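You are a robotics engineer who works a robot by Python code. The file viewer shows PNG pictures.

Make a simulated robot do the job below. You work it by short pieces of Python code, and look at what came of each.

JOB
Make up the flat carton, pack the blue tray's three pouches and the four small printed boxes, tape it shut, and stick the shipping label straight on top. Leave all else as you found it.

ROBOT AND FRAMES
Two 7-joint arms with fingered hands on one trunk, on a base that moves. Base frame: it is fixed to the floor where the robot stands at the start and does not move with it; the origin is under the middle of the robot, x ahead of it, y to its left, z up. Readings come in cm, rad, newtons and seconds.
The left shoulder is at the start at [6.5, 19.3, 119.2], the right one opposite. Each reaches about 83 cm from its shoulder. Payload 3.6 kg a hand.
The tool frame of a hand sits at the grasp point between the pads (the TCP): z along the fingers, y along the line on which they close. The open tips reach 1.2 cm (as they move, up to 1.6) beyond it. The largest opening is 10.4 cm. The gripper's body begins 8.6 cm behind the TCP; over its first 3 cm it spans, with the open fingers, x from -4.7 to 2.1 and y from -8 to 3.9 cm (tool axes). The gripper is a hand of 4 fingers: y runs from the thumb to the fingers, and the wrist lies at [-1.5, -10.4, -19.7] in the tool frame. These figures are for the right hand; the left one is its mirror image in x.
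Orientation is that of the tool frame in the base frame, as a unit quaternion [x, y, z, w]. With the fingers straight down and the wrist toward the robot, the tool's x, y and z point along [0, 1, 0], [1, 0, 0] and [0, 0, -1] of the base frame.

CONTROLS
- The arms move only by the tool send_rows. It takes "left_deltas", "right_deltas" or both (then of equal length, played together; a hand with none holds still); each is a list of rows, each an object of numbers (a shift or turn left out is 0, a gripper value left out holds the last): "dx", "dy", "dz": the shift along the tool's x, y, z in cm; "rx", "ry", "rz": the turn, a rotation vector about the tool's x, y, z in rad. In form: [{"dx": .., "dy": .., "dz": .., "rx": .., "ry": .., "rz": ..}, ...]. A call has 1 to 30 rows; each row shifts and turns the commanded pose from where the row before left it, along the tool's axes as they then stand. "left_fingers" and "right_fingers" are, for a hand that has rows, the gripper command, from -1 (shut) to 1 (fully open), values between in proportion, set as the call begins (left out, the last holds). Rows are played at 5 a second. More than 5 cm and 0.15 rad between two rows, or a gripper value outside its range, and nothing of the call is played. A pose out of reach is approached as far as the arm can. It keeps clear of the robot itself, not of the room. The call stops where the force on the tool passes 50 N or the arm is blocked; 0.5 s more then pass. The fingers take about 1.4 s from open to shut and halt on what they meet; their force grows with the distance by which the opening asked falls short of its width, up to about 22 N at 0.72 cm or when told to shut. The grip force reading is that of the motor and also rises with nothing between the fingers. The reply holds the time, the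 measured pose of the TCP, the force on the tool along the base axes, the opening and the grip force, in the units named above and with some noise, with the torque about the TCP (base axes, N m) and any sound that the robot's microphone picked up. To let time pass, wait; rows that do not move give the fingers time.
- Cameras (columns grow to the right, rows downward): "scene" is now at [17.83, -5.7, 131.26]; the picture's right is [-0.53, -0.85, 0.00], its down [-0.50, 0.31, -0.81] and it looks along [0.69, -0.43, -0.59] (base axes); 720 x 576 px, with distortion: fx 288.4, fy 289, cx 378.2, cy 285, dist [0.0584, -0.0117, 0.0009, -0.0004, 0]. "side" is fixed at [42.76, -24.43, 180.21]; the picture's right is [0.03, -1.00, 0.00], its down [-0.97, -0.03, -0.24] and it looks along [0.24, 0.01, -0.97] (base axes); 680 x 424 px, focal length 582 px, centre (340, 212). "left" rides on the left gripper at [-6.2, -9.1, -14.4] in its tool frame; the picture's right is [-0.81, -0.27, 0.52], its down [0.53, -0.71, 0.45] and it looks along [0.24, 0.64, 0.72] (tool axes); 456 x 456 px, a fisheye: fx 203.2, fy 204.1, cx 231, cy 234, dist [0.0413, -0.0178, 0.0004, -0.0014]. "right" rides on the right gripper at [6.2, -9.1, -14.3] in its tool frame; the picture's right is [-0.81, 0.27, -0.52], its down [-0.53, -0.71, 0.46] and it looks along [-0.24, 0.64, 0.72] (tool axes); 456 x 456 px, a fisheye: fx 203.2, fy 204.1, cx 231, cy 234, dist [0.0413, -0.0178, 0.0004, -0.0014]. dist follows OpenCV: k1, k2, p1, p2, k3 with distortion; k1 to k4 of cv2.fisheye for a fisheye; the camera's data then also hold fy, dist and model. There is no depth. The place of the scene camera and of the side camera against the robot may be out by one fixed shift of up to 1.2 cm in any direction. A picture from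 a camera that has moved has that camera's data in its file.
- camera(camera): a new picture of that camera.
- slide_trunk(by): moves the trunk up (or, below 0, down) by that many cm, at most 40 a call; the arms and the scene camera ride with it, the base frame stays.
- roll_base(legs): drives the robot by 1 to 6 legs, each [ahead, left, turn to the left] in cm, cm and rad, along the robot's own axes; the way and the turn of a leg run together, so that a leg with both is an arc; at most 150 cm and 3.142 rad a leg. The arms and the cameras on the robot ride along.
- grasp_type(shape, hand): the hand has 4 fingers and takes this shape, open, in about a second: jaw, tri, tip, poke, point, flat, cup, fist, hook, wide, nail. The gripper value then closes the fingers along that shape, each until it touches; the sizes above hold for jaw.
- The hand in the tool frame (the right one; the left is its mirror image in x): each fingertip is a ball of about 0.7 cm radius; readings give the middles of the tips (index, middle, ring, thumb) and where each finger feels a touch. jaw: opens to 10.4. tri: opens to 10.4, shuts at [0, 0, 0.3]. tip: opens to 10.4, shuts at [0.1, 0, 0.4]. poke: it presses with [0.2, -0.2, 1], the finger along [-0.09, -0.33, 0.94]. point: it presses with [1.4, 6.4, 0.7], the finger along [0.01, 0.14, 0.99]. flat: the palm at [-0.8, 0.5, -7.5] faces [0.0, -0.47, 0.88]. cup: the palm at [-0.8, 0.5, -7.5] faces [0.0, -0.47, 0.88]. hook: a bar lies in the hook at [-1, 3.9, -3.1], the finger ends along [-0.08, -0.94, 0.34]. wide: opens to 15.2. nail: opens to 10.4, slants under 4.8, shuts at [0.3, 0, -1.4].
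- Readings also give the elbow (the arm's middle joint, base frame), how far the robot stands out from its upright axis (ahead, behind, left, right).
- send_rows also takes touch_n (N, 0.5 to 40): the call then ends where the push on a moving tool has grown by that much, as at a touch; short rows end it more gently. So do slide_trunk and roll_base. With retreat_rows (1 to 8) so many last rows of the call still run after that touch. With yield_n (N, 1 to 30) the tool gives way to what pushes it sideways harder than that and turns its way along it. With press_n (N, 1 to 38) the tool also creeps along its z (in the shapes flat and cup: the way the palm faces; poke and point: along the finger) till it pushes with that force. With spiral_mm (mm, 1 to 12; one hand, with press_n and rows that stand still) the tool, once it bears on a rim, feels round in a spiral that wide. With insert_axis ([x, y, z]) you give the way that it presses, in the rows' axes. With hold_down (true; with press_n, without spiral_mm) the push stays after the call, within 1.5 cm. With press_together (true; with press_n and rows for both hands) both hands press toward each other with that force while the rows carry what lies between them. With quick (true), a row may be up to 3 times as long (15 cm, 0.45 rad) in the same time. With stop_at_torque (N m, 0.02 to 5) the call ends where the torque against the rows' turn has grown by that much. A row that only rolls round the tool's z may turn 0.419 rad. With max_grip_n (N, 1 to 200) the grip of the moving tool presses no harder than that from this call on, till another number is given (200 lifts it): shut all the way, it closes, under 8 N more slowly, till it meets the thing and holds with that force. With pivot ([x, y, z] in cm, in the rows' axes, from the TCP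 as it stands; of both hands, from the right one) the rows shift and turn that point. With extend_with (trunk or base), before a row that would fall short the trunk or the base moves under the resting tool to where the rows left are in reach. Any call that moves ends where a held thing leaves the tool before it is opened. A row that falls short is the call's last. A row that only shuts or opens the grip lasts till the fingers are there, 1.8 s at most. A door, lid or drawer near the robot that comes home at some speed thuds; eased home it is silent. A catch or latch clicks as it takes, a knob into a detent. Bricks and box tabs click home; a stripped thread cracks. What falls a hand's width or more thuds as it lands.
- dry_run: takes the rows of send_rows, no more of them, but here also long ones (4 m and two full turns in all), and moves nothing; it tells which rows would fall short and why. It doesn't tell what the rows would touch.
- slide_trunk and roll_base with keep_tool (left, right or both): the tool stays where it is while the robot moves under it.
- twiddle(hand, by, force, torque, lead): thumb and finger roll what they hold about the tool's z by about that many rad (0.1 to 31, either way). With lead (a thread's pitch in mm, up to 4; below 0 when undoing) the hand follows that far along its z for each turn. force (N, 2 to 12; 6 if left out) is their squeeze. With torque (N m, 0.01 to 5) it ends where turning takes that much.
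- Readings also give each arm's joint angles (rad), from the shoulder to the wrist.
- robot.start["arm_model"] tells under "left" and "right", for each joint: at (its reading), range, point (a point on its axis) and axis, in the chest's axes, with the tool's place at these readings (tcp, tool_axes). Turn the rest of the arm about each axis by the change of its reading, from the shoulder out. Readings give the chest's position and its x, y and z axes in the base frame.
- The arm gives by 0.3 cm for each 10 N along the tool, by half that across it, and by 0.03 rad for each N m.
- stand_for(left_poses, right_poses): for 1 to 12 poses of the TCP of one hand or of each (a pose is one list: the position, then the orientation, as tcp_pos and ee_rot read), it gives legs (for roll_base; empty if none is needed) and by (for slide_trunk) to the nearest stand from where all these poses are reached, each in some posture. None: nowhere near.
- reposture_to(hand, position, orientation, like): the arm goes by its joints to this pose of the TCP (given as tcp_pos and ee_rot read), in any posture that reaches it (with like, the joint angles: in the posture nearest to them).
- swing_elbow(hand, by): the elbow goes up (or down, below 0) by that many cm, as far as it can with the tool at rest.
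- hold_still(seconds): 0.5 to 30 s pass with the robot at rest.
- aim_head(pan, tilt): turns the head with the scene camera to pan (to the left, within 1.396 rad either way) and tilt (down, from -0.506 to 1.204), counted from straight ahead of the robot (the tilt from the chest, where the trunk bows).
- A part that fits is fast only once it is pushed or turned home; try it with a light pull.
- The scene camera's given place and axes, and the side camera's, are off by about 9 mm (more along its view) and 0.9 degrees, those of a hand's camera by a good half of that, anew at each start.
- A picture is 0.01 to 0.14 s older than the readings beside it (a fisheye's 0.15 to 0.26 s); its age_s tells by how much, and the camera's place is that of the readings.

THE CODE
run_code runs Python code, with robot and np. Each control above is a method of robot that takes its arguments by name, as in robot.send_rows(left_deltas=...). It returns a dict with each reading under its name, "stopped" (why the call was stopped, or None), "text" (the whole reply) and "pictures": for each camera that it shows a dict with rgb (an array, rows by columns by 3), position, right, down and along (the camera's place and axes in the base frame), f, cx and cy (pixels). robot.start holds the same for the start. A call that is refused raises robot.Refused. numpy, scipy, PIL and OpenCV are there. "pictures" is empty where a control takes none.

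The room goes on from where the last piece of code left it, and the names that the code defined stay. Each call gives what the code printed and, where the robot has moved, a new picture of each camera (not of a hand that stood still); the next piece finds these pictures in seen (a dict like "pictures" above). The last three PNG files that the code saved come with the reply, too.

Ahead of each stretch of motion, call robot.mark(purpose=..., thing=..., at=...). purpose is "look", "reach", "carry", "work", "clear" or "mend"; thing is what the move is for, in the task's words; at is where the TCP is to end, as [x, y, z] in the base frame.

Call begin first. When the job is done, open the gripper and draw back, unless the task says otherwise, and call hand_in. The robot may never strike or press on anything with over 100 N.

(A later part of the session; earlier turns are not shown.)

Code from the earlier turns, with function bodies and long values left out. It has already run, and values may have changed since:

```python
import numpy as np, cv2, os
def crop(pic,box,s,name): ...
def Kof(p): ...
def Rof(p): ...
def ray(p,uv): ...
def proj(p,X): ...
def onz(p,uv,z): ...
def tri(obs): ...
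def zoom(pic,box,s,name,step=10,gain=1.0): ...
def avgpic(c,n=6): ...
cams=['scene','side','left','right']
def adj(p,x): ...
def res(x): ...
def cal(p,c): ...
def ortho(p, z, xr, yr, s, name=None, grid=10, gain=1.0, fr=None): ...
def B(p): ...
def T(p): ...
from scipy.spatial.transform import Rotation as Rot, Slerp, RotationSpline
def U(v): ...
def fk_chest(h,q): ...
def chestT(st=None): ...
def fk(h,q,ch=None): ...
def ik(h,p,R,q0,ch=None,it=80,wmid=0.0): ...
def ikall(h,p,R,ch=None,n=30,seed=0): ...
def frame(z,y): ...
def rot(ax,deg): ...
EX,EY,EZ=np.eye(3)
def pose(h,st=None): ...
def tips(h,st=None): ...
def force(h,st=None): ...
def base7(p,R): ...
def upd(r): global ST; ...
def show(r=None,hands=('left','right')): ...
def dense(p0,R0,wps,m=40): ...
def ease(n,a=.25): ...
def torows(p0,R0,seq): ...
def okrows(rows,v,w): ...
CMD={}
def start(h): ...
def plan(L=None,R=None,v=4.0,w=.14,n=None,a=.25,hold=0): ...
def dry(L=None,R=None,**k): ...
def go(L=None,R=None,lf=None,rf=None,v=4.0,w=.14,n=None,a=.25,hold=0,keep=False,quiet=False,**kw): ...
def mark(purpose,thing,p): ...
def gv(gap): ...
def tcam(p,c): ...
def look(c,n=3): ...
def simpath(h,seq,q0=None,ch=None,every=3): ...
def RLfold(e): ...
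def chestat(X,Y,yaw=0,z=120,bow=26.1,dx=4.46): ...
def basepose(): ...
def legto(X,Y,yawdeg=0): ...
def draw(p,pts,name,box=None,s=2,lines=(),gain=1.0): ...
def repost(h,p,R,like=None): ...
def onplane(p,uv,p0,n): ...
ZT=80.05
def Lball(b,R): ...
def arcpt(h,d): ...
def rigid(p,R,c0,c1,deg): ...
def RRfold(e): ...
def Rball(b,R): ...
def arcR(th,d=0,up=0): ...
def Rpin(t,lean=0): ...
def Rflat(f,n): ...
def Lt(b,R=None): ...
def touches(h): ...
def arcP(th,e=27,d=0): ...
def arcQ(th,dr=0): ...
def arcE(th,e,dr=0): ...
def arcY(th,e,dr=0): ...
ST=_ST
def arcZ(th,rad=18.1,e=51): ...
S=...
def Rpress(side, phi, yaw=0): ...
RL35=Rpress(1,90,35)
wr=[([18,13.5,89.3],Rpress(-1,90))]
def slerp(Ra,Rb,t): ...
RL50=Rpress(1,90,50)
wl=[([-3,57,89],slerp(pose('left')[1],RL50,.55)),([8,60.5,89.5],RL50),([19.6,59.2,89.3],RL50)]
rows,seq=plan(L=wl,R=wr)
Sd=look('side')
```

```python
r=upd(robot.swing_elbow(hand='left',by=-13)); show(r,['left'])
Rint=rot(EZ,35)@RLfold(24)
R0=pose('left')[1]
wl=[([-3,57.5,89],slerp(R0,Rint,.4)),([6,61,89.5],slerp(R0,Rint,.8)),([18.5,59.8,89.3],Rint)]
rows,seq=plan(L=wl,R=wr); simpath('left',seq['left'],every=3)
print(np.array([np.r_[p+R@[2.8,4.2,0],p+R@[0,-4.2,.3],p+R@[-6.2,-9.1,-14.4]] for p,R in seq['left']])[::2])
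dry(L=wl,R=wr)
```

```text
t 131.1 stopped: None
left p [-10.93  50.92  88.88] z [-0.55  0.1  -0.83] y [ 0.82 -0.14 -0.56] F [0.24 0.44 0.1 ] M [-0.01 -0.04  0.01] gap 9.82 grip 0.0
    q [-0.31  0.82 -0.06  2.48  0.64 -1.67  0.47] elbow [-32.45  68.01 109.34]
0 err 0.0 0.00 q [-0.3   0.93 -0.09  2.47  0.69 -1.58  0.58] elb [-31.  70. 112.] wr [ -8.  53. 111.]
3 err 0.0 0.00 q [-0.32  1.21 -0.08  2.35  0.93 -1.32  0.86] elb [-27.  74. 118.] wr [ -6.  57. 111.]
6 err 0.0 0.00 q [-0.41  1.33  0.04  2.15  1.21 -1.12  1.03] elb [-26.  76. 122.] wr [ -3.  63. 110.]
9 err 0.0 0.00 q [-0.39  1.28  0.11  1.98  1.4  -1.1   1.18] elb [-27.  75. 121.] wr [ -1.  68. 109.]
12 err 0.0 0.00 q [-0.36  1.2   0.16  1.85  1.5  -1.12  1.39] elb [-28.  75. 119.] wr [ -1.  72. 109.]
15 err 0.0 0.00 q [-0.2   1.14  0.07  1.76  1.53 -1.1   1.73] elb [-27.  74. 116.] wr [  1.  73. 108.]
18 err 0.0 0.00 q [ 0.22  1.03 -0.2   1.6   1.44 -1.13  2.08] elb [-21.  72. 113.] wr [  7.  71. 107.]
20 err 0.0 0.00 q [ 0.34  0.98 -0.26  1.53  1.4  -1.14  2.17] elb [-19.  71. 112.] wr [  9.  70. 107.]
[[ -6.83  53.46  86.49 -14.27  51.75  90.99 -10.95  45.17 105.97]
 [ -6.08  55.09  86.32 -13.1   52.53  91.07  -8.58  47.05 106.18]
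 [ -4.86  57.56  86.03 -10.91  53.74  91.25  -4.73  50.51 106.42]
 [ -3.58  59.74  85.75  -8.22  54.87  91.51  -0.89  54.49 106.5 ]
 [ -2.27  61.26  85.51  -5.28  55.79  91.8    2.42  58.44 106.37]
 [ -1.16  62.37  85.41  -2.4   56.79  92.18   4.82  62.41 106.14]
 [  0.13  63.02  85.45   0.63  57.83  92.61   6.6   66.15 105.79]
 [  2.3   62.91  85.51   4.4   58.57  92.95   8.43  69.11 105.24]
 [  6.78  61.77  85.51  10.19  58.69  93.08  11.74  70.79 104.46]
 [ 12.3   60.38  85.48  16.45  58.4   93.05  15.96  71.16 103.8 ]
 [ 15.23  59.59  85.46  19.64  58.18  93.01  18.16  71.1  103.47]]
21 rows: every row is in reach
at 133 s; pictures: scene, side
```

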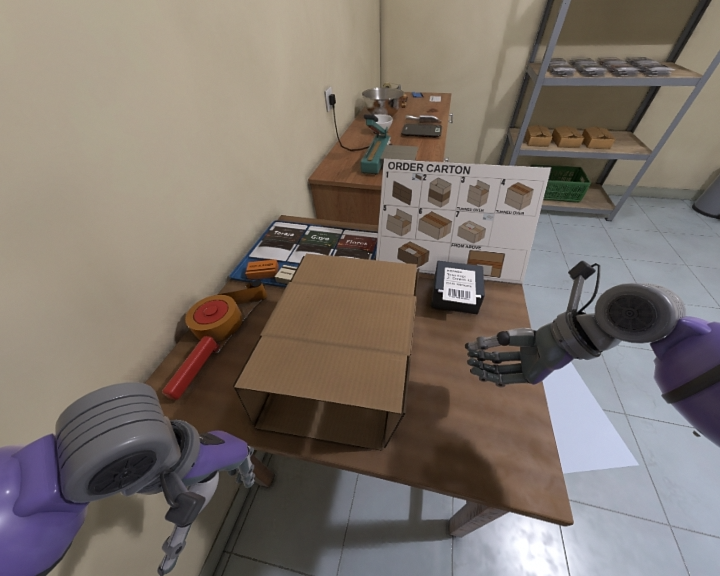

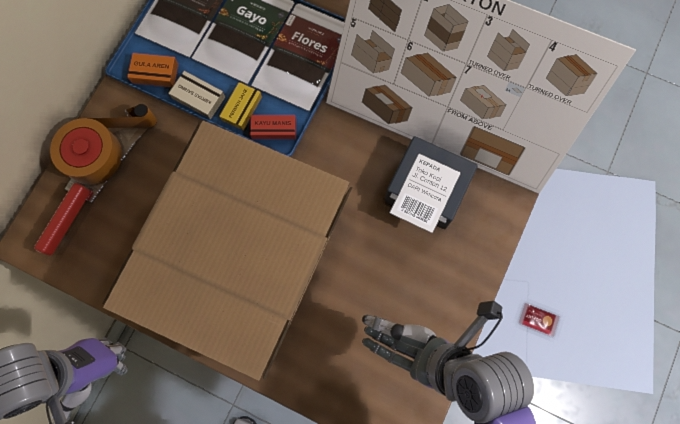

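```python
G7=gv(7.0)
r=go(L=wl[:1]+[([1,60,89.3],slerp(R0,Rint,.62))],R=wr,lf=G7,rf=G7,a=.2)
if T(ST['left_elbow'])[1]<74:
    r=go(L=[([8,61,89.5],slerp(R0,Rint,.86)),wl[-1]],a=.2)
print(tips('left'),tips('right'))
```

```text
t 137.9 stopped: None
  > left joints allow a turn about the tool's z of: [2.443, -2.094]
  > right joints allow a turn about the tool's z of: [0.873, -2.094]
left p [ 1.22 59.7  89.2 ] z [-0.13 -0.82 -0.56] y [ 0.29  0.51 -0.81] F [ 0.38 -0.82 -0.3 ] M [ 0.01 -0.03  0.01] gap 6.97 grip 0.1
    q [-0.09  0.63  0.42  1.87  1.07 -1.73  1.18] elbow [-28.55  64.56 105.23]
right p [17.92 13.4  89.34] z [ 0.  1. -0.] y [ 0. -0. -1.] F [ 0.21 -0.45  0.5 ] M [0.01 0.   0.  ] gap 6.65 grip 0.0
    q [ 0.67  0.72 -0.7   1.29  1.81 -1.2   1.57] elbow [-10.92 -12.2  108.09]
    err left [ 0.22 -0.3  -0.1 ] 0.4 rows 13
    err right [-0.08 -0.1   0.04] 0.3 rows 13
t 140.1 stopped: None
  > left joints allow a turn about the tool's z of: [2.967, -1.222]
left p [18.39 59.81 89.43] z [ 0.52 -0.75 -0.41] y [-0.24  0.33 -0.91] F [-0.01 -0.22 -0.4 ] M [0.02 0.02 0.  ] gap 6.97 grip 0.0
    q [ 0.36  0.46  0.33  1.53  0.87 -1.67  1.93] elbow [-17.59  59.75 102.55]
    err left [-0.11  0.01  0.13] 0.4 rows 9
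[[18.02 61.31 85.43]
 [16.7  60.24 85.46]
 [15.21 59.69 85.46]
 [19.57 58.21 93.21]] [[18.44 13.77 85.08]
 [16.74 13.78 85.22]
 [15.21 13.45 85.13]
 [17.85 13.73 93.65]]
at 140 s; pictures: scene, right, left, side
```

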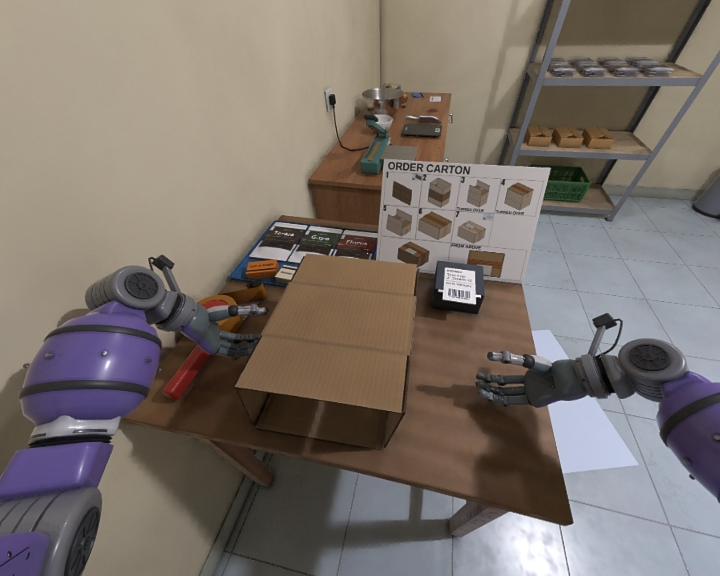

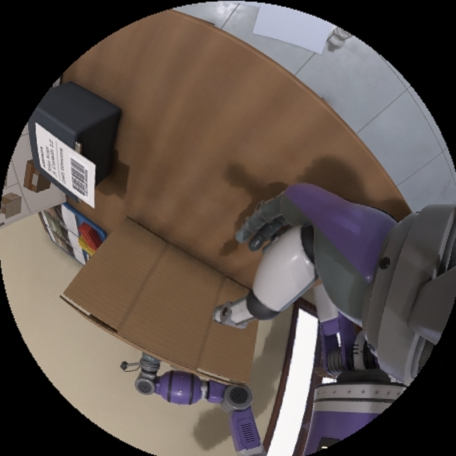

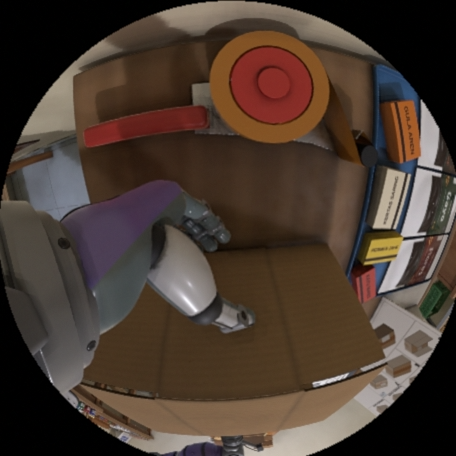

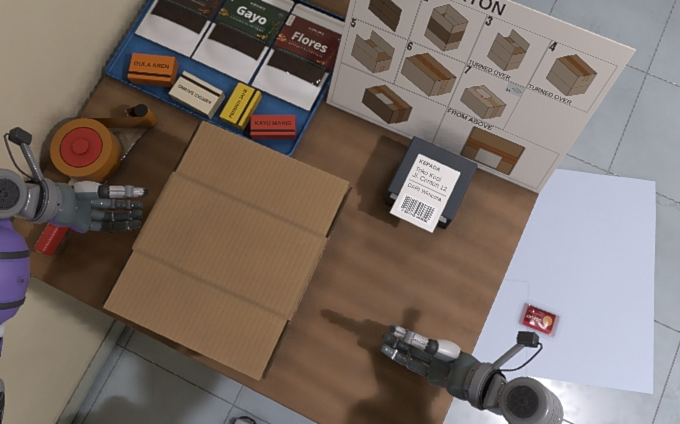

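```python
GUNPIC=look('left',8)
RLq=Rpress(1,90); RRq=Rpress(-1,90)
wl=[([18.8,56.5,89.3],rot(EZ,22)@RLfold(14)),([18.7,53.5,89.3],rot(EZ,6)@RLfold(3)),([18.5,51.0,89.3],RLq)]
wr=[([18.6,22.3,89.3],RRq)]
rows,seq=plan(L=wl,R=wr,v=1.6,w=.1); 
if dry(L=wl,R=wr,quiet=True):
    r=go(L=wl,R=wr,v=1.6,w=.1,keep=True)
    r=go(L=[([18.5,48.6,89.3],RLq)],v=.3,a=0,touch_n=5); show(None,['right']); touches('left'); touches('right')
zoom(GUNPIC,(70,20,400,190),4,'a.png',gain=1.4)
```

```text
t 143.0 stopped: None
  > left_touch: [[-1.02, 4.55, 1.13], -, -, -]
  > right_touch: [-, -, -, [0.34, -4.85, 1.13]]
  > left joints allow a turn about the tool's z of: [1.745, -0.349]
  > right joints allow a turn about the tool's z of: [0.873, -2.269]
left p [18.58 51.02 89.37] z [-0. -1. -0.] y [ 0.  0. -1.] F [-0.87  2.13  0.9 ] M [ 0.11 -0.    0.04] gap 6.76 grip 0.0
    q [ 0.68  0.43  0.17  0.9   1.16 -1.81  1.24] elbow [ -8.81  58.94 105.36]
right p [18.61 22.25 89.21] z [ 0.  1. -0.] y [ 0. -0. -1.] F [-0.44 -1.19 -0.1 ] M [ 0.08 -0.04 -0.01] gap 7.19 grip 0.1
    q [ 0.71  0.58 -0.77  1.34  1.68 -1.1   1.73] elbow [ -8.73  -8.44 106.47]
    err left [0.08 0.02 0.07] 0.3 rows 10
    err right [ 0.01 -0.05 -0.09] 0.3 rows 10
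t 144.7 stopped: stopped in row 5 (left hand): the force on the tool changed by as much as was asked; the commanded pose now lies on the row's line, as far along as the tool got
  > left_touch: [-, [0.72, 4.19, 1.2], -, -]
  > right_touch: [-, [-1.52, 4.27, 1.18], -, -]
  > left joints allow a turn about the tool's z of: [1.745, -0.349]
  > stopped in row 5 (left hand): the force on the tool changed by as much as was asked; the commanded pose now lies on the row's line, as far along as the tool got
left p [18.59 50.25 89.26] z [ 0.01 -1.   -0.01] y [ 0.01  0.01 -1.  ] F [-0.11  0.94 -0.9 ] M [ 0.04  0.01 -0.01] gap 6.83 grip 0.1
    q [ 0.67  0.42  0.17  0.94  1.15 -1.8   1.26] elbow [ -9.13  58.26 105.18]
    err left [ 0.09  1.65 -0.04] 0.9 rows 8
right p [18.58 22.03 89.33] z [ 0.  1. -0.] y [ 0. -0. -1.] F [-1.1  -2.38 -0.3 ] M [-0.08  0.05  0.04] gap 7.18 grip 0.0
    q [ 0.71  0.58 -0.77  1.34  1.68 -1.1   1.73] elbow [ -8.85  -8.4  106.48]
[None, [0.72, 4.19, 1.2], None, None]
  touch at [17.91 49.09 85.05]
[None, [-1.52, 4.27, 1.18], None, None]
  touch at [17.07 23.19 85.05]
at 145 s; pictures: scene, right, left, side, a.png
```

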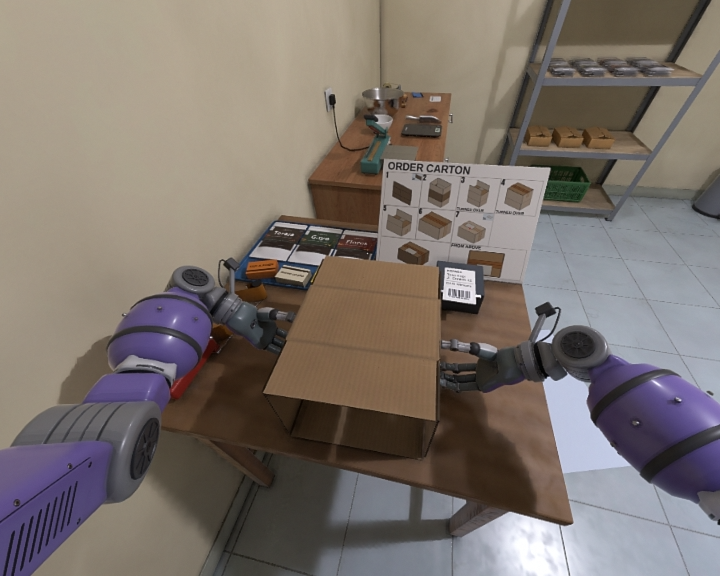

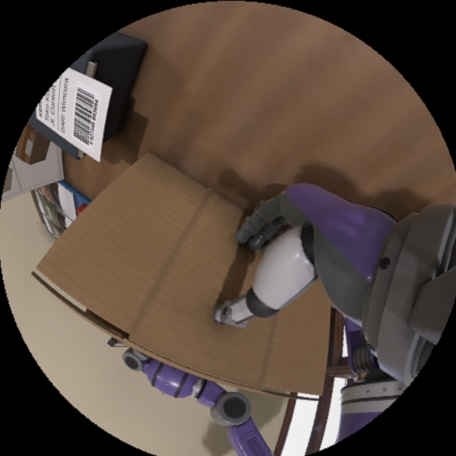

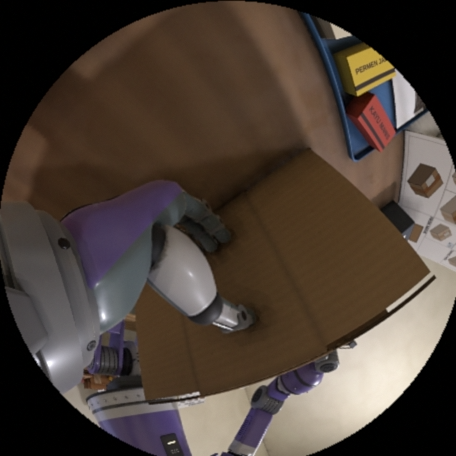

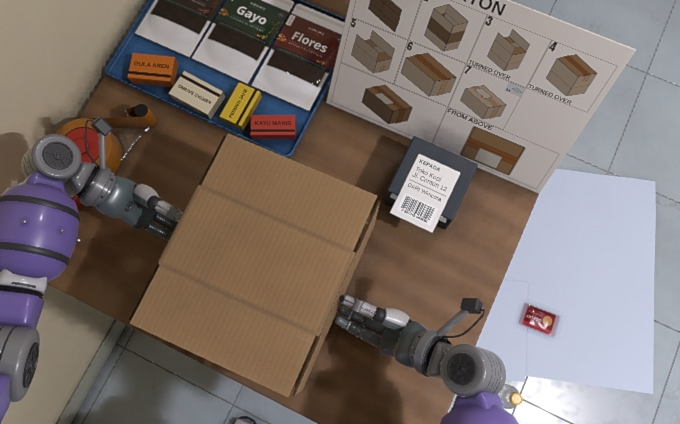

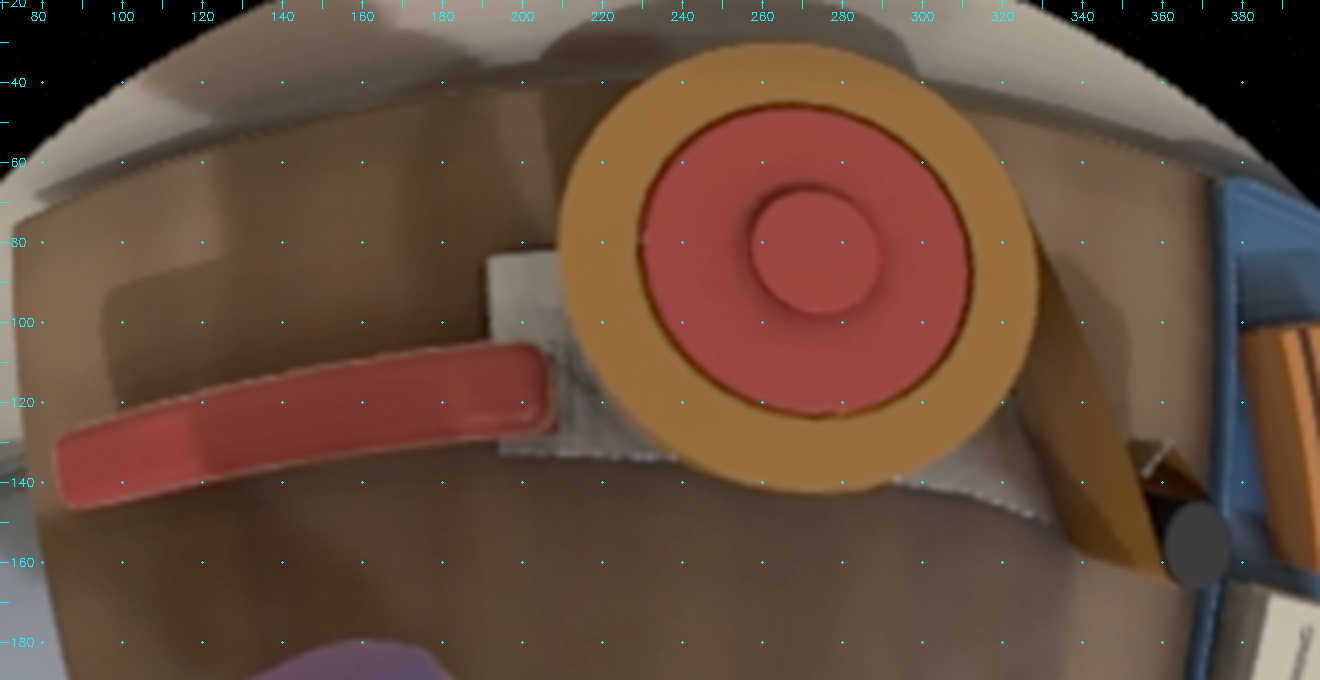

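```python
CMD.clear()
mark('carry','carton (stand it on end)',[17,42.5,95.5])
pl,Rl=pose('left'); pr,Rr_=pose('right')
r=go(L=[(pl+[0,-.05,0],RLfold(2))],R=[(pr+[0,.15,0],RRfold(2))],n=2,hold=4,press_n=6,press_together=True); touches('left'); touches('right')
print(tips('left'),tips('right'))
```

```text
t 146.3 stopped: None
  > left_mean force: [2.76, 5.96, -0.53]
  > left_touch: [-, -, -, [-0.28, -4.77, 1.08]]
  > right_mean force: [-2.95, -6.23, -0.55]
  > right_touch: [-, -, -, [-0.17, -4.77, 1.06]]
  > left joints allow a turn about the tool's z of: [1.745, -0.524]
  > right joints allow a turn about the tool's z of: [0.873, -2.269]
left p [18.62 50.15 89.26] z [ 0.   -1.   -0.02] y [-0.    0.02 -1.  ] F [ 0.9   7.35 -1.  ] M [-0.28  0.    0.01] gap 7.13 grip 0.0
    q [ 0.67  0.42  0.16  0.94  1.15 -1.81  1.27] elbow [ -9.04  58.75 105.33]
right p [18.68 22.08 89.24] z [ 0.    1.   -0.03] y [-0.   -0.03 -1.  ] F [-1.39 -7.25 -1.4 ] M [0.3  0.   0.03] gap 7.02 grip 0.1
    q [ 0.72  0.59 -0.78  1.35  1.66 -1.1   1.76] elbow [ -8.69  -8.64 106.1 ]
    err left [ 0.04 -0.05  0.  ] 0.9 rows 6
    err right [ 0.1  -0.09 -0.09] 0.4 rows 6
[None, None, None, [-0.28, -4.77, 1.08]]
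  touch at [18.92 48.97 94.01]
[None, None, None, [-0.17, -4.77, 1.06]]
  touch at [18.52 23.27 93.98]
[[19.2  49.81 85.11]
 [17.49 49.81 85.09]
 [15.95 50.17 84.93]
 [18.68 49.79 93.51]] [[19.17 22.33 85.03]
 [17.49 22.29 85.03]
 [16.02 22.03 85.06]
 [18.69 22.52 93.55]]
at 146 s; pictures: scene, right, left, side
```

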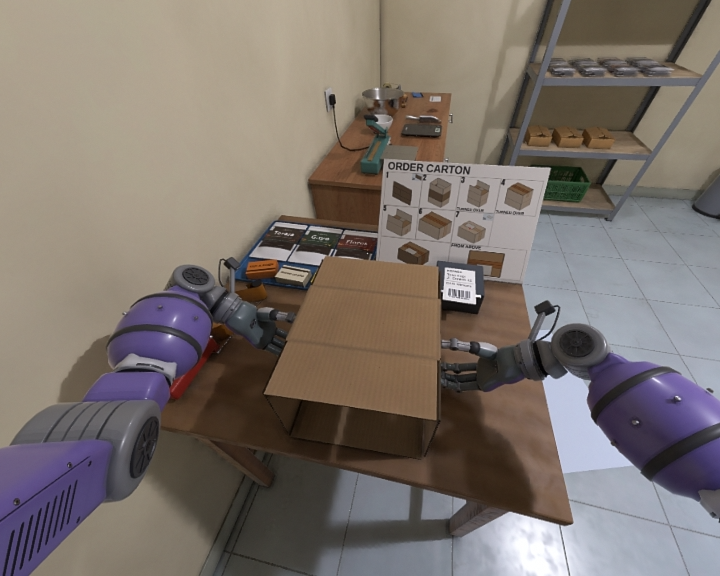

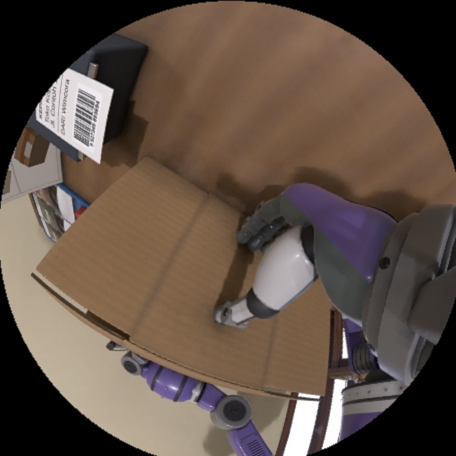

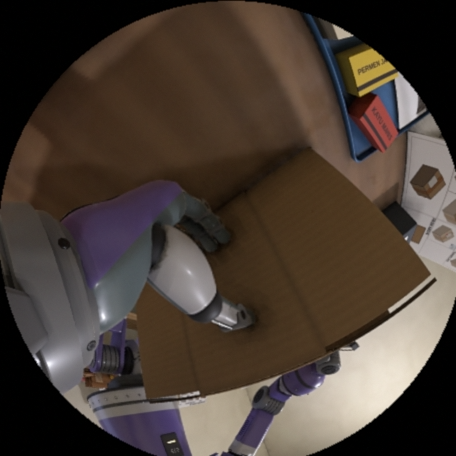

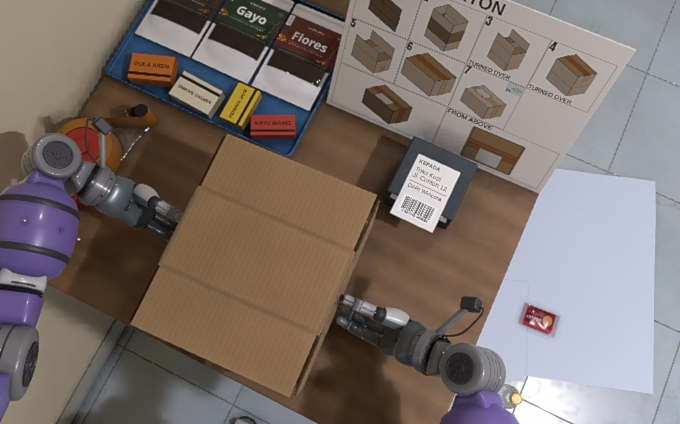

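```python
pl,Rl=pose('left'); pr,Rr_=pose('right')
RLh=rot(EX,0.8)@Rl; RRh=rot(EX,-0.9)@Rr_
print(RLh[:,2],RRh[:,2])
r=go(L=[(pl,RLh)],R=[(pr,RRh)],n=2,hold=3,press_n=11,press_together=True); touches('left'); touches('right')
```

```text
[ 0.   -1.   -0.03] [ 0.    1.   -0.04]
t 147.5 stopped: None
  > left_mean force: [4.86, 10.14, -0.47]
  > left_touch: [-, -, -, [-0.43, -4.95, 1.07]]
  > right_mean force: [-5.09, -10.82, -0.3]
  > right_touch: [-, -, -, [-0.06, -4.82, 1.13]]
  > left joints allow a turn about the tool's z of: [1.745, -0.524]
  > right joints allow a turn about the tool's z of: [0.873, -2.269]
left p [18.55 50.2  89.17] z [ 0.   -1.   -0.03] y [ 0.    0.03 -1.  ] F [-0.08 10.43 -0.8 ] M [-0.52  0.    0.05] gap 6.86 grip 0.2
    q [ 0.66  0.42  0.16  0.96  1.14 -1.81  1.28] elbow [ -9.01  58.65 105.01]
right p [18.68 22.07 89.26] z [ 0.    1.   -0.04] y [ 0.   -0.04 -1.  ] F [ -0.45 -11.66  -0.5 ] M [ 0.55 -0.03  0.04] gap 6.96 grip 0.1
    q [ 0.72  0.59 -0.79  1.36  1.64 -1.1   1.78] elbow [ -8.45  -8.64 106.52]
    err left [-0.07  0.06 -0.09] 0.3 rows 5
    err right [ 0.   -0.01  0.02] 0.3 rows 5
[None, None, None, [-0.43, -4.95, 1.07]]
  touch at [18.98 48.98 94.09]
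[None, None, None, [-0.06, -4.82, 1.13]]
  touch at [18.62 23.39 94.03]
at 147 s; pictures: scene, right, left, side
```

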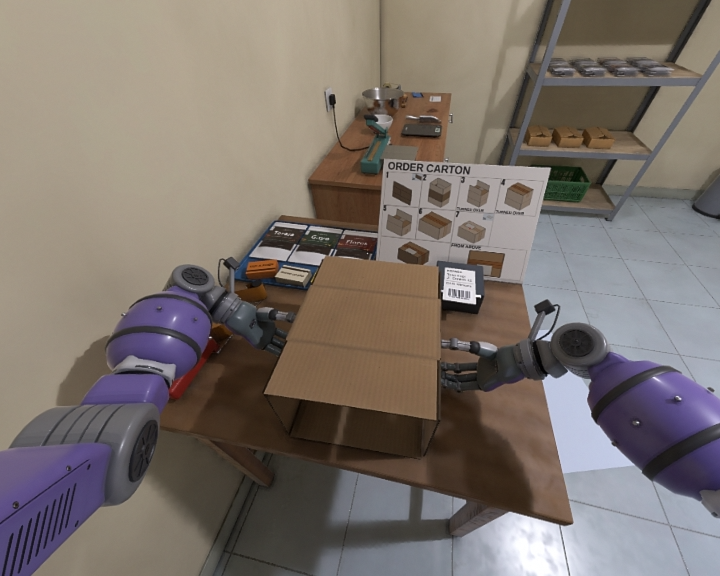

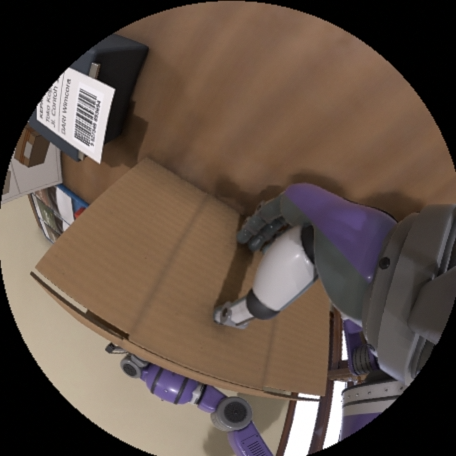

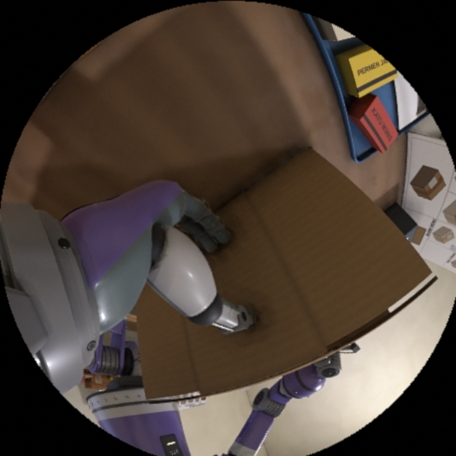

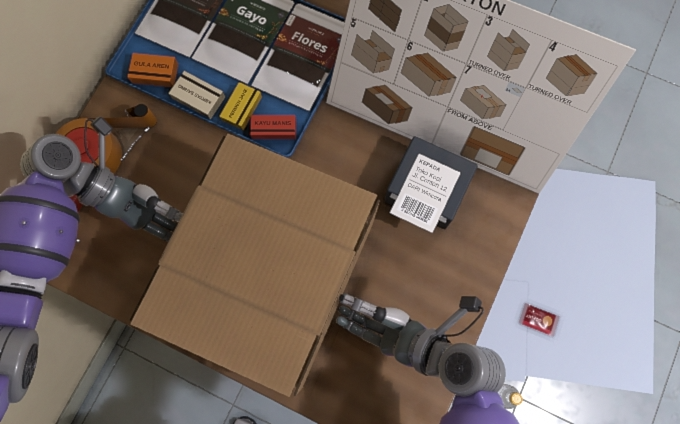

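```python
pl,Rl=pose('left'); pr,Rr_=pose('right')
r=go(L=[(pl,rot(EX,-2.1)@Rl)],R=[(pr,rot(EX,2.5)@Rr_)],n=2,hold=3,press_n=11,press_together=True); touches('left'); touches('right')
```

```text
t 149.0 stopped: None
  > left_mean force: [4.89, 10.38, 0.97]
  > left_touch: [[-1.03, 4.15, 1.24], -, -, [-0.39, -4.24, 1.25]]
  > right_mean force: [-4.74, -9.25, 0.06]
  > right_touch: [-, [-1.48, 4.19, 1.21], -, [-0.17, -4.8, 1.18]]
  > left joints allow a turn about the tool's z of: [1.745, -0.349]
  > right joints allow a turn about the tool's z of: [0.873, -2.269]
left p [18.6  50.17 89.16] z [ 0. -1. -0.] y [ 0.  0. -1.] F [-1.   12.42  0.7 ] M [-0.09 -0.01  0.09] gap 6.36 grip 4.4
    q [ 0.68  0.42  0.17  0.92  1.15 -1.81  1.25] elbow [ -8.91  58.66 105.25]
right p [18.68 22.1  89.13] z [ 0.    1.   -0.01] y [ 0.   -0.01 -1.  ] F [ -1.06 -11.29   0.4 ] M [ 0.17 -0.01  0.07] gap 7.13 grip 0.0
    q [ 0.71  0.58 -0.77  1.34  1.67 -1.1   1.74] elbow [ -8.75  -8.33 106.48]
    err left [ 0.05 -0.03 -0.01] 0.6 rows 5
    err right [-0.    0.03 -0.13] 0.7 rows 5
[[-1.03, 4.15, 1.24], None, None, [-0.39, -4.24, 1.25]]
  touch at [19.64 48.95 85.01]
  touch at [18.99 48.9  93.39]
[None, [-1.48, 4.19, 1.21], None, [-0.17, -4.8, 1.18]]
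  touch at [17.2  23.29 84.93]
  touch at [18.51 23.32 93.92]
at 149 s; pictures: scene, right, left, side
```

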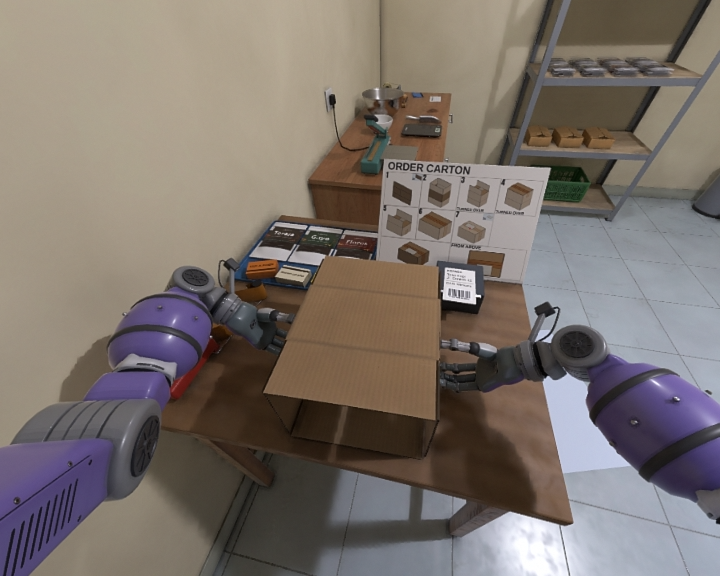

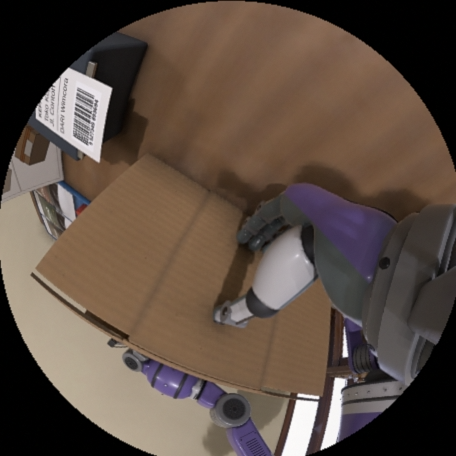

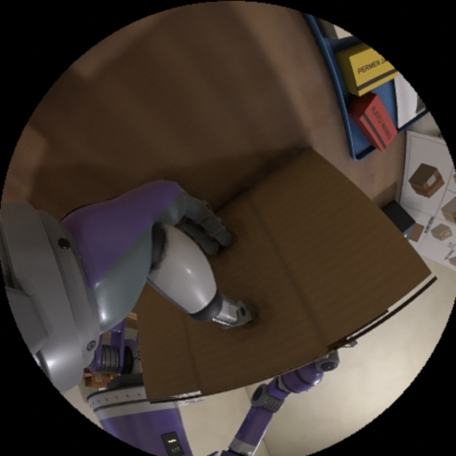

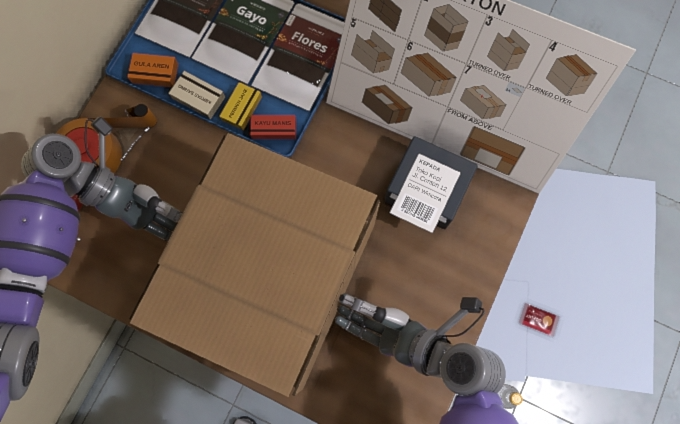

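```python
Sd=look('side'); print([onz(Sd,uv,98.6) for uv in [(161.5,265),(201,187),(357,252),(321,335)]])
def carry2(c0,fn):
    # fn(s) -> (centre, rotation); returns hand path functions
    out=[]
    for h in ('left','right'):
        p,R=start(h)
        out.append(lambda s,p=p,R=R:(fn(s)[0]+fn(s)[1]@(p-c0),fn(s)[1]@R))
    return out
def sm(x): x=np.clip(x,0,1); return x*x*(3-2*x)
c0=np.array([18.1,36.15,89.35])
def fn(s):
    ph=90*np.clip((s-.1)/.84,0,1); f=np.radians(ph)
    h=15.35*np.sin(f)+9.3*np.cos(f)+np.interp(s,[0,.1,.3,.9,1],[0,2.5,2.5,2,1.0])
    return np.array([18.1-1.3*sm(s*3),36.15-6.15*sm(s),ZT+h]),rot(EY,-ph)
fL,fR=carry2(c0,fn)
ok=dry(L=fL,R=fR,w=.11,v=2.5,a=.15)
rows,seq=plan(L=fL,R=fR,w=.11,v=2.5,a=.15); simpath('left',seq['left'],every=4); simpath('right',seq['right'],every=4);
```

```text
[array([11.14, 47.75, 98.6 ]), array([23.7 , 48.41, 98.6 ]), array([25.05, 23.6 , 98.6 ]), array([12.41, 23.02, 98.6 ])]
20 rows: every row is in reach
0 err 0.0 0.00 q [ 0.66  0.46  0.08  0.95  1.25 -1.77  1.29] elb [-10.  60. 105.] wr [ 17.  70. 100.]
4 err 0.0 0.00 q [ 0.48  0.67 -0.09  1.33  1.61 -1.52  1.36] elb [-15.  65. 106.] wr [ 14.  69. 105.]
8 err 0.0 0.00 q [ 0.3   0.72 -0.02  1.59  1.71 -1.23  1.13] elb [-19.  66. 106.] wr [ 10.  67. 107.]
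12 err 0.0 0.00 q [ 0.2   0.58  0.1   1.66  1.75 -1.09  0.72] elb [-22.  63. 103.] wr [  7.  65. 104.]
16 err 0.0 0.00 q [ 0.2   0.36  0.2   1.53  1.86 -1.14  0.12] elb [-22.  57. 100.] wr [ 6. 64. 98.]
19 err 0.0 0.00 q [ 0.23  0.3   0.24  1.43  1.88 -1.2  -0.06] elb [-21.  55. 100.] wr [ 6. 64. 95.]
0 err 0.0 0.00 q [ 0.7   0.58 -0.75  1.36  1.66 -1.11  1.75] elb [ -9.  -9. 106.] wr [ 17.   2. 100.]
4 err 0.0 0.00 q [ 0.61  0.7  -0.67  1.65  1.58 -1.    1.77] elb [-12. -12. 107.] wr [ 14.   2. 105.]
8 err 0.0 0.00 q [ 0.45  0.77 -0.52  1.84  1.51 -0.79  1.52] elb [-16. -14. 107.] wr [ 10.  -0. 107.]
12 err 0.0 0.00 q [ 0.26  0.7  -0.32  1.85  1.64 -0.65  0.95] elb [-20. -13. 105.] wr [  7.  -2. 104.]
16 err 0.0 0.00 q [ 0.15  0.38 -0.03  1.68  1.85 -0.85  0.16] elb [-22.  -5. 100.] wr [ 6. -3. 98.]
19 err 0.0 0.00 q [ 0.16  0.27  0.05  1.57  1.86 -0.96 -0.04] elb [-22.  -2.  99.] wr [ 6. -4. 95.]
at 149 s; pictures: scene, side
```

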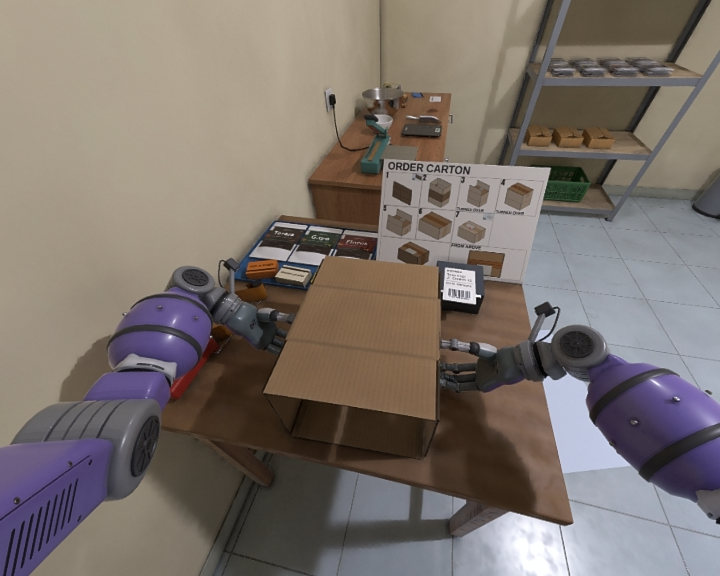

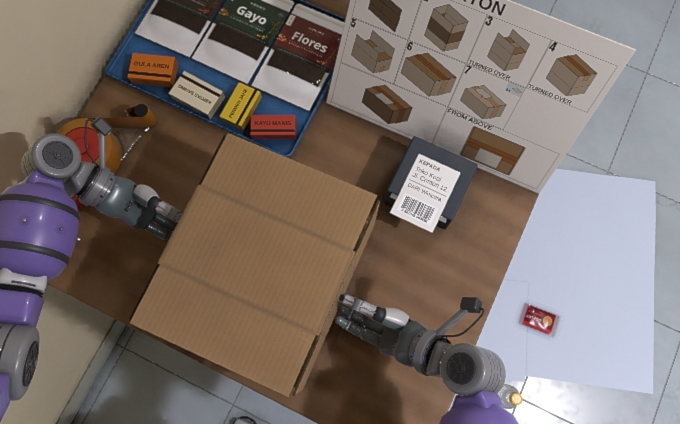

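```python
c0=np.array([18.08,35.9,89.35])
def fn(s):
    ph=90*np.clip((s-.1)/.84,0,1); f=np.radians(ph)
    h=15.35*np.sin(f)+9.3*np.cos(f)+np.interp(s,[0,.1,.3,.9,1],[0,2.5,2.5,2,0.9])
    return np.array([18.08-1.3*sm(s*3),35.9-5.9*sm(s),ZT+h]),rot(EY,-ph)@rot(EZ,-2.9*sm(s*2))
fL,fR=carry2(c0,fn)
if dry(L=fL,R=fR,w=.11,v=2.5,a=.15,quiet=True):
    r=go(L=fL,R=fR,w=.11,v=2.5,a=.15,press_n=11,press_together=True); touches('left'); touches('right')
    P3={c:look(c,2) for c in cams}; S,Sd=P3['scene'],P3['side']
    zoom(S,(280,190,540,450),4.5,'a.png',gain=1.3); zoom(Sd,(160,130,440,400),4,'b.png',gain=1.3)
```

```text
t 153.3 stopped: None
  > left_touch: [[-1.06, 4.42, 1.11], [0.7, 4.16, 1.18], -, [-0.43, -4.62, 1.14]]
  > right_touch: [-, [-1.49, 4.21, 1.21], -, [0.32, -4.78, 1.04]]
  > left joints allow a turn about the tool's z of: [1.222, -2.618]
  > right joints allow a turn about the tool's z of: [2.793, -1.222]
left p [16.96 44.38 97.57] z [ 0.01 -1.   -0.05] y [ 1.    0.01 -0.01] F [-0.74 10.9   0.4 ] M [-0.06 -0.01  0.21] gap 6.65 grip 0.2
    q [ 0.3   0.1   0.5   1.49  1.57 -1.43  0.03] elbow [-18.77  49.73  98.64]
right p [16.97 16.3  96.14] z [0.01 1.   0.05] y [ 1.   -0.01 -0.  ] F [ -0.99 -10.26  -2.  ] M [-0.14 -0.   -0.14] gap 6.93 grip 0.1
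    q [ 0.18  0.37 -0.09  1.51  2.09 -0.86 -0.16] elbow [-22.03  -4.25  99.86]
    err left [-0.01  0.15  0.03] 0.6 rows 20
    err right [-0.03  0.11 -0.06] 0.5 rows 20
[[-1.06, 4.42, 1.11], [0.7, 4.16, 1.18], None, [-0.43, -4.62, 1.14]]
  touch at [21.39 43.24 98.54]
  touch at [21.12 43.25 96.78]
  touch at [12.35 43.19 97.98]
[None, [-1.49, 4.21, 1.21], None, [0.32, -4.78, 1.04]]
  touch at [21.19 17.52 94.69]
  touch at [12.2  17.39 96.53]
at 153 s; pictures: scene, right, left, side, a.png, b.png
```

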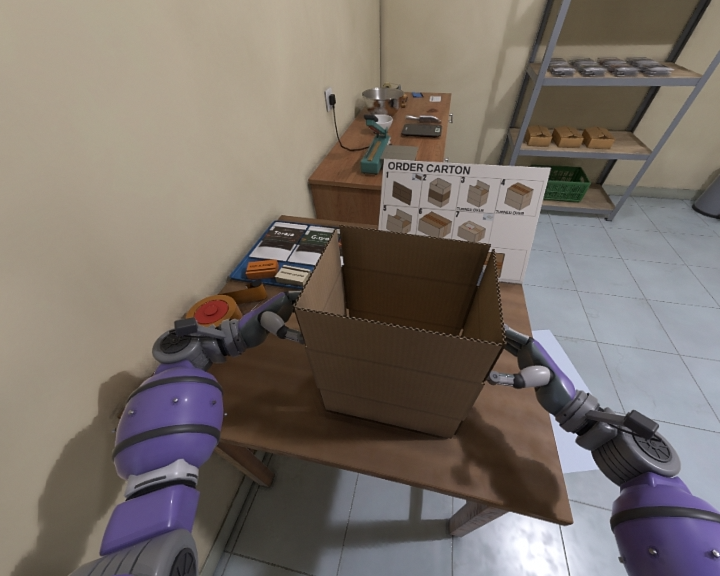

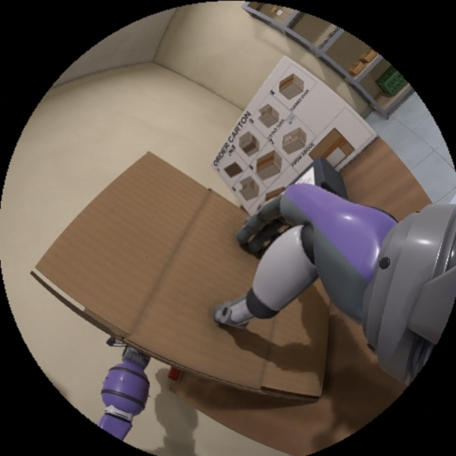

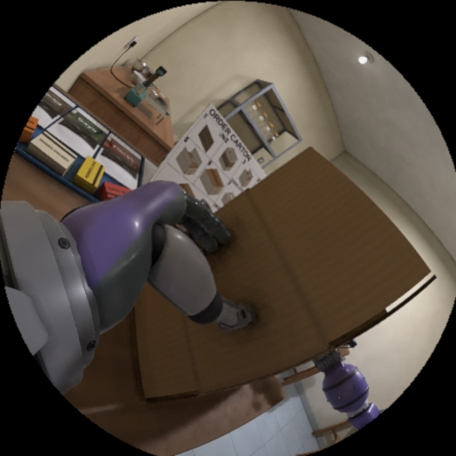

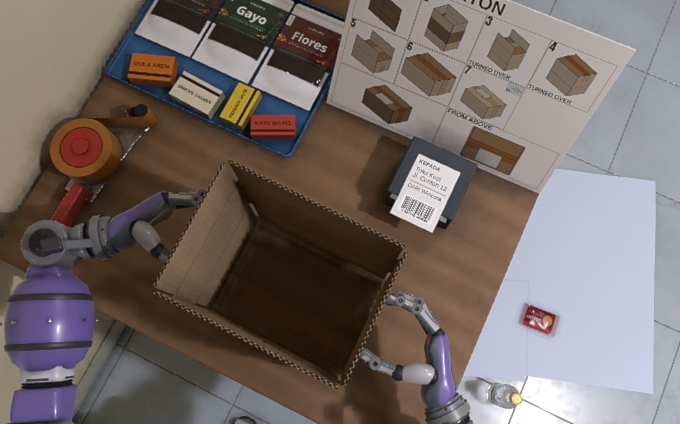

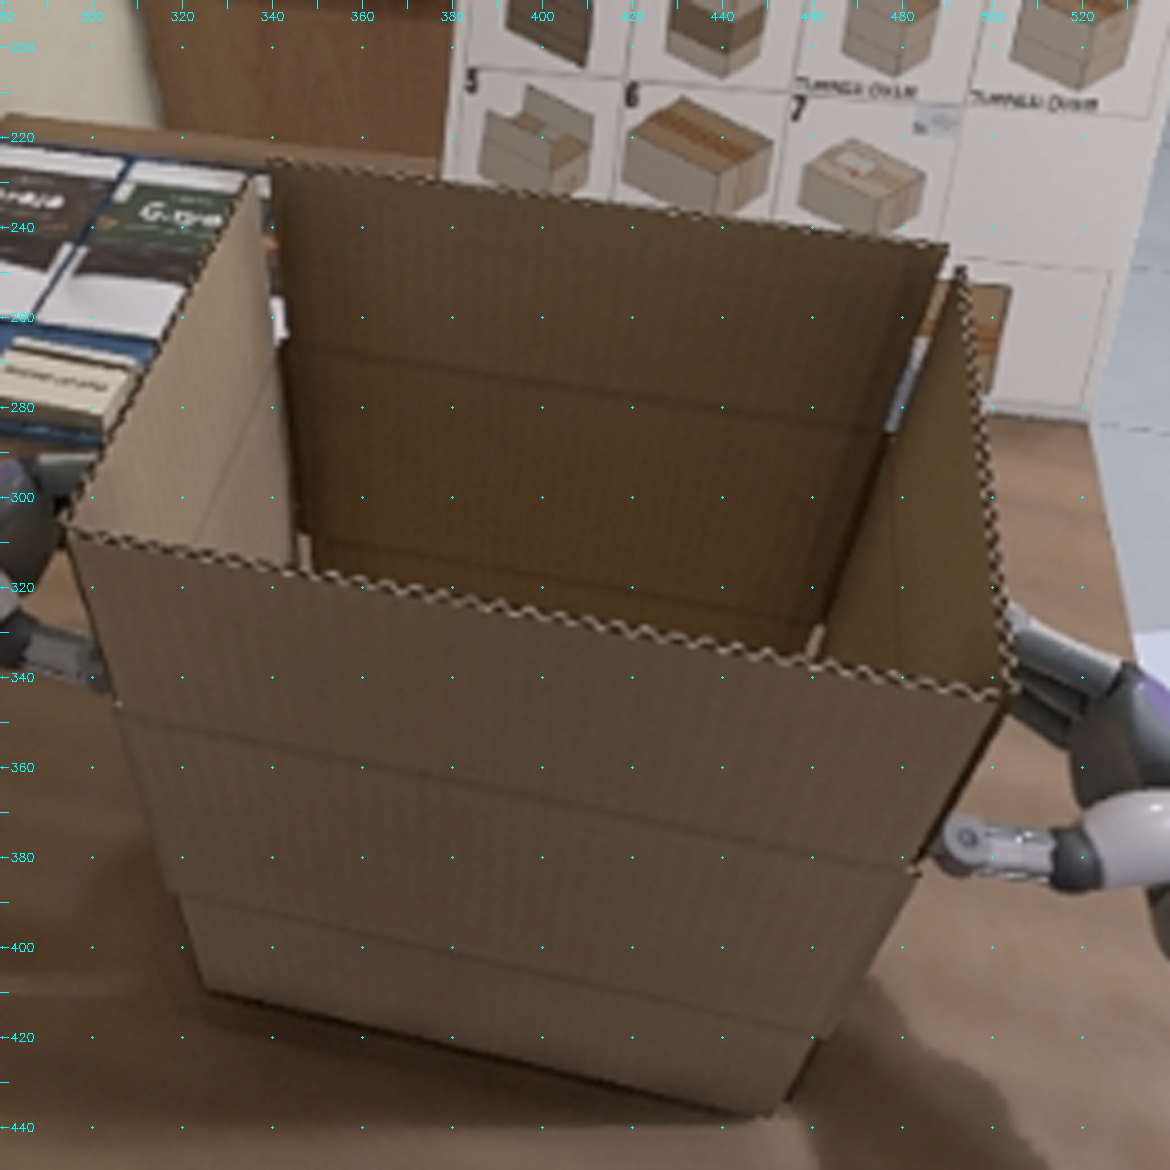

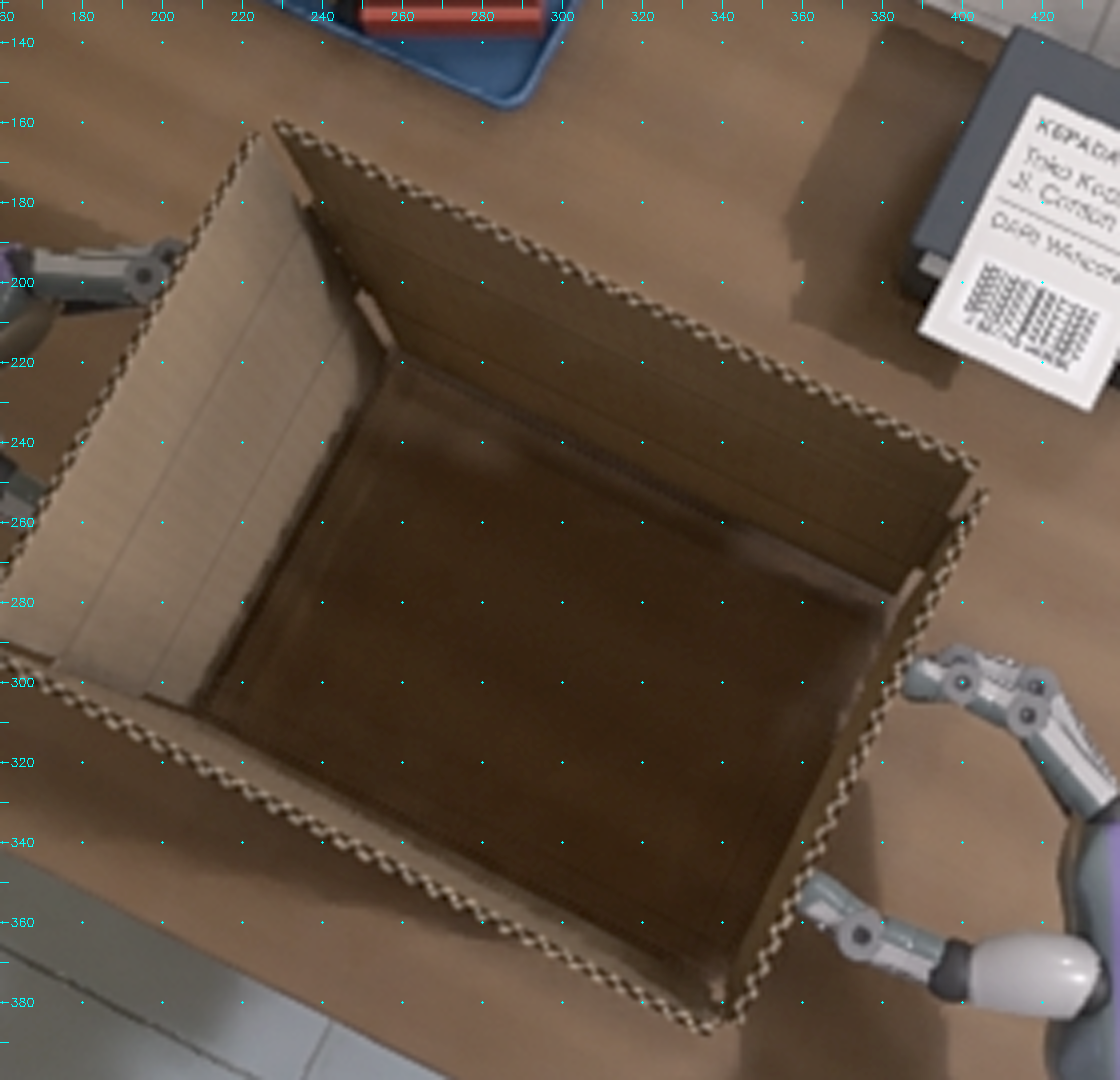

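```python
P3={c:look(c) for c in ('scene','side','left','right')}
from PIL import Image
Image.fromarray(P3['scene']['rgb']).resize((1440,1152),Image.LANCZOS).save('a.png')
Image.fromarray(P3['side']['rgb']).resize((1360,848),Image.LANCZOS).save('b.png')
Image.fromarray(np.hstack([P3['left']['rgb'],P3['right']['rgb']])).resize((1824,912),Image.LANCZOS).save('c.png')
show()
print(CMD)
```

```text
left p [16.96 44.38 97.57] z [ 0.01 -1.   -0.05] y [ 1.    0.01 -0.01] F [-0.74 10.9   0.4 ] M [-0.06 -0.01  0.21] gap 6.65 grip 0.2
    q [ 0.3   0.1   0.5   1.49  1.57 -1.43  0.03] elbow [-18.77  49.73  98.64]
right p [16.97 16.3  96.14] z [0.01 1.   0.05] y [ 1.   -0.01 -0.  ] F [ -0.99 -10.26  -2.  ] M [-0.14 -0.   -0.14] gap 6.93 grip 0.1
    q [ 0.18  0.37 -0.09  1.51  2.09 -0.86 -0.16] elbow [-22.03  -4.25  99.86]
{}
at 153 s; pictures: a.png, b.png, c.png
```

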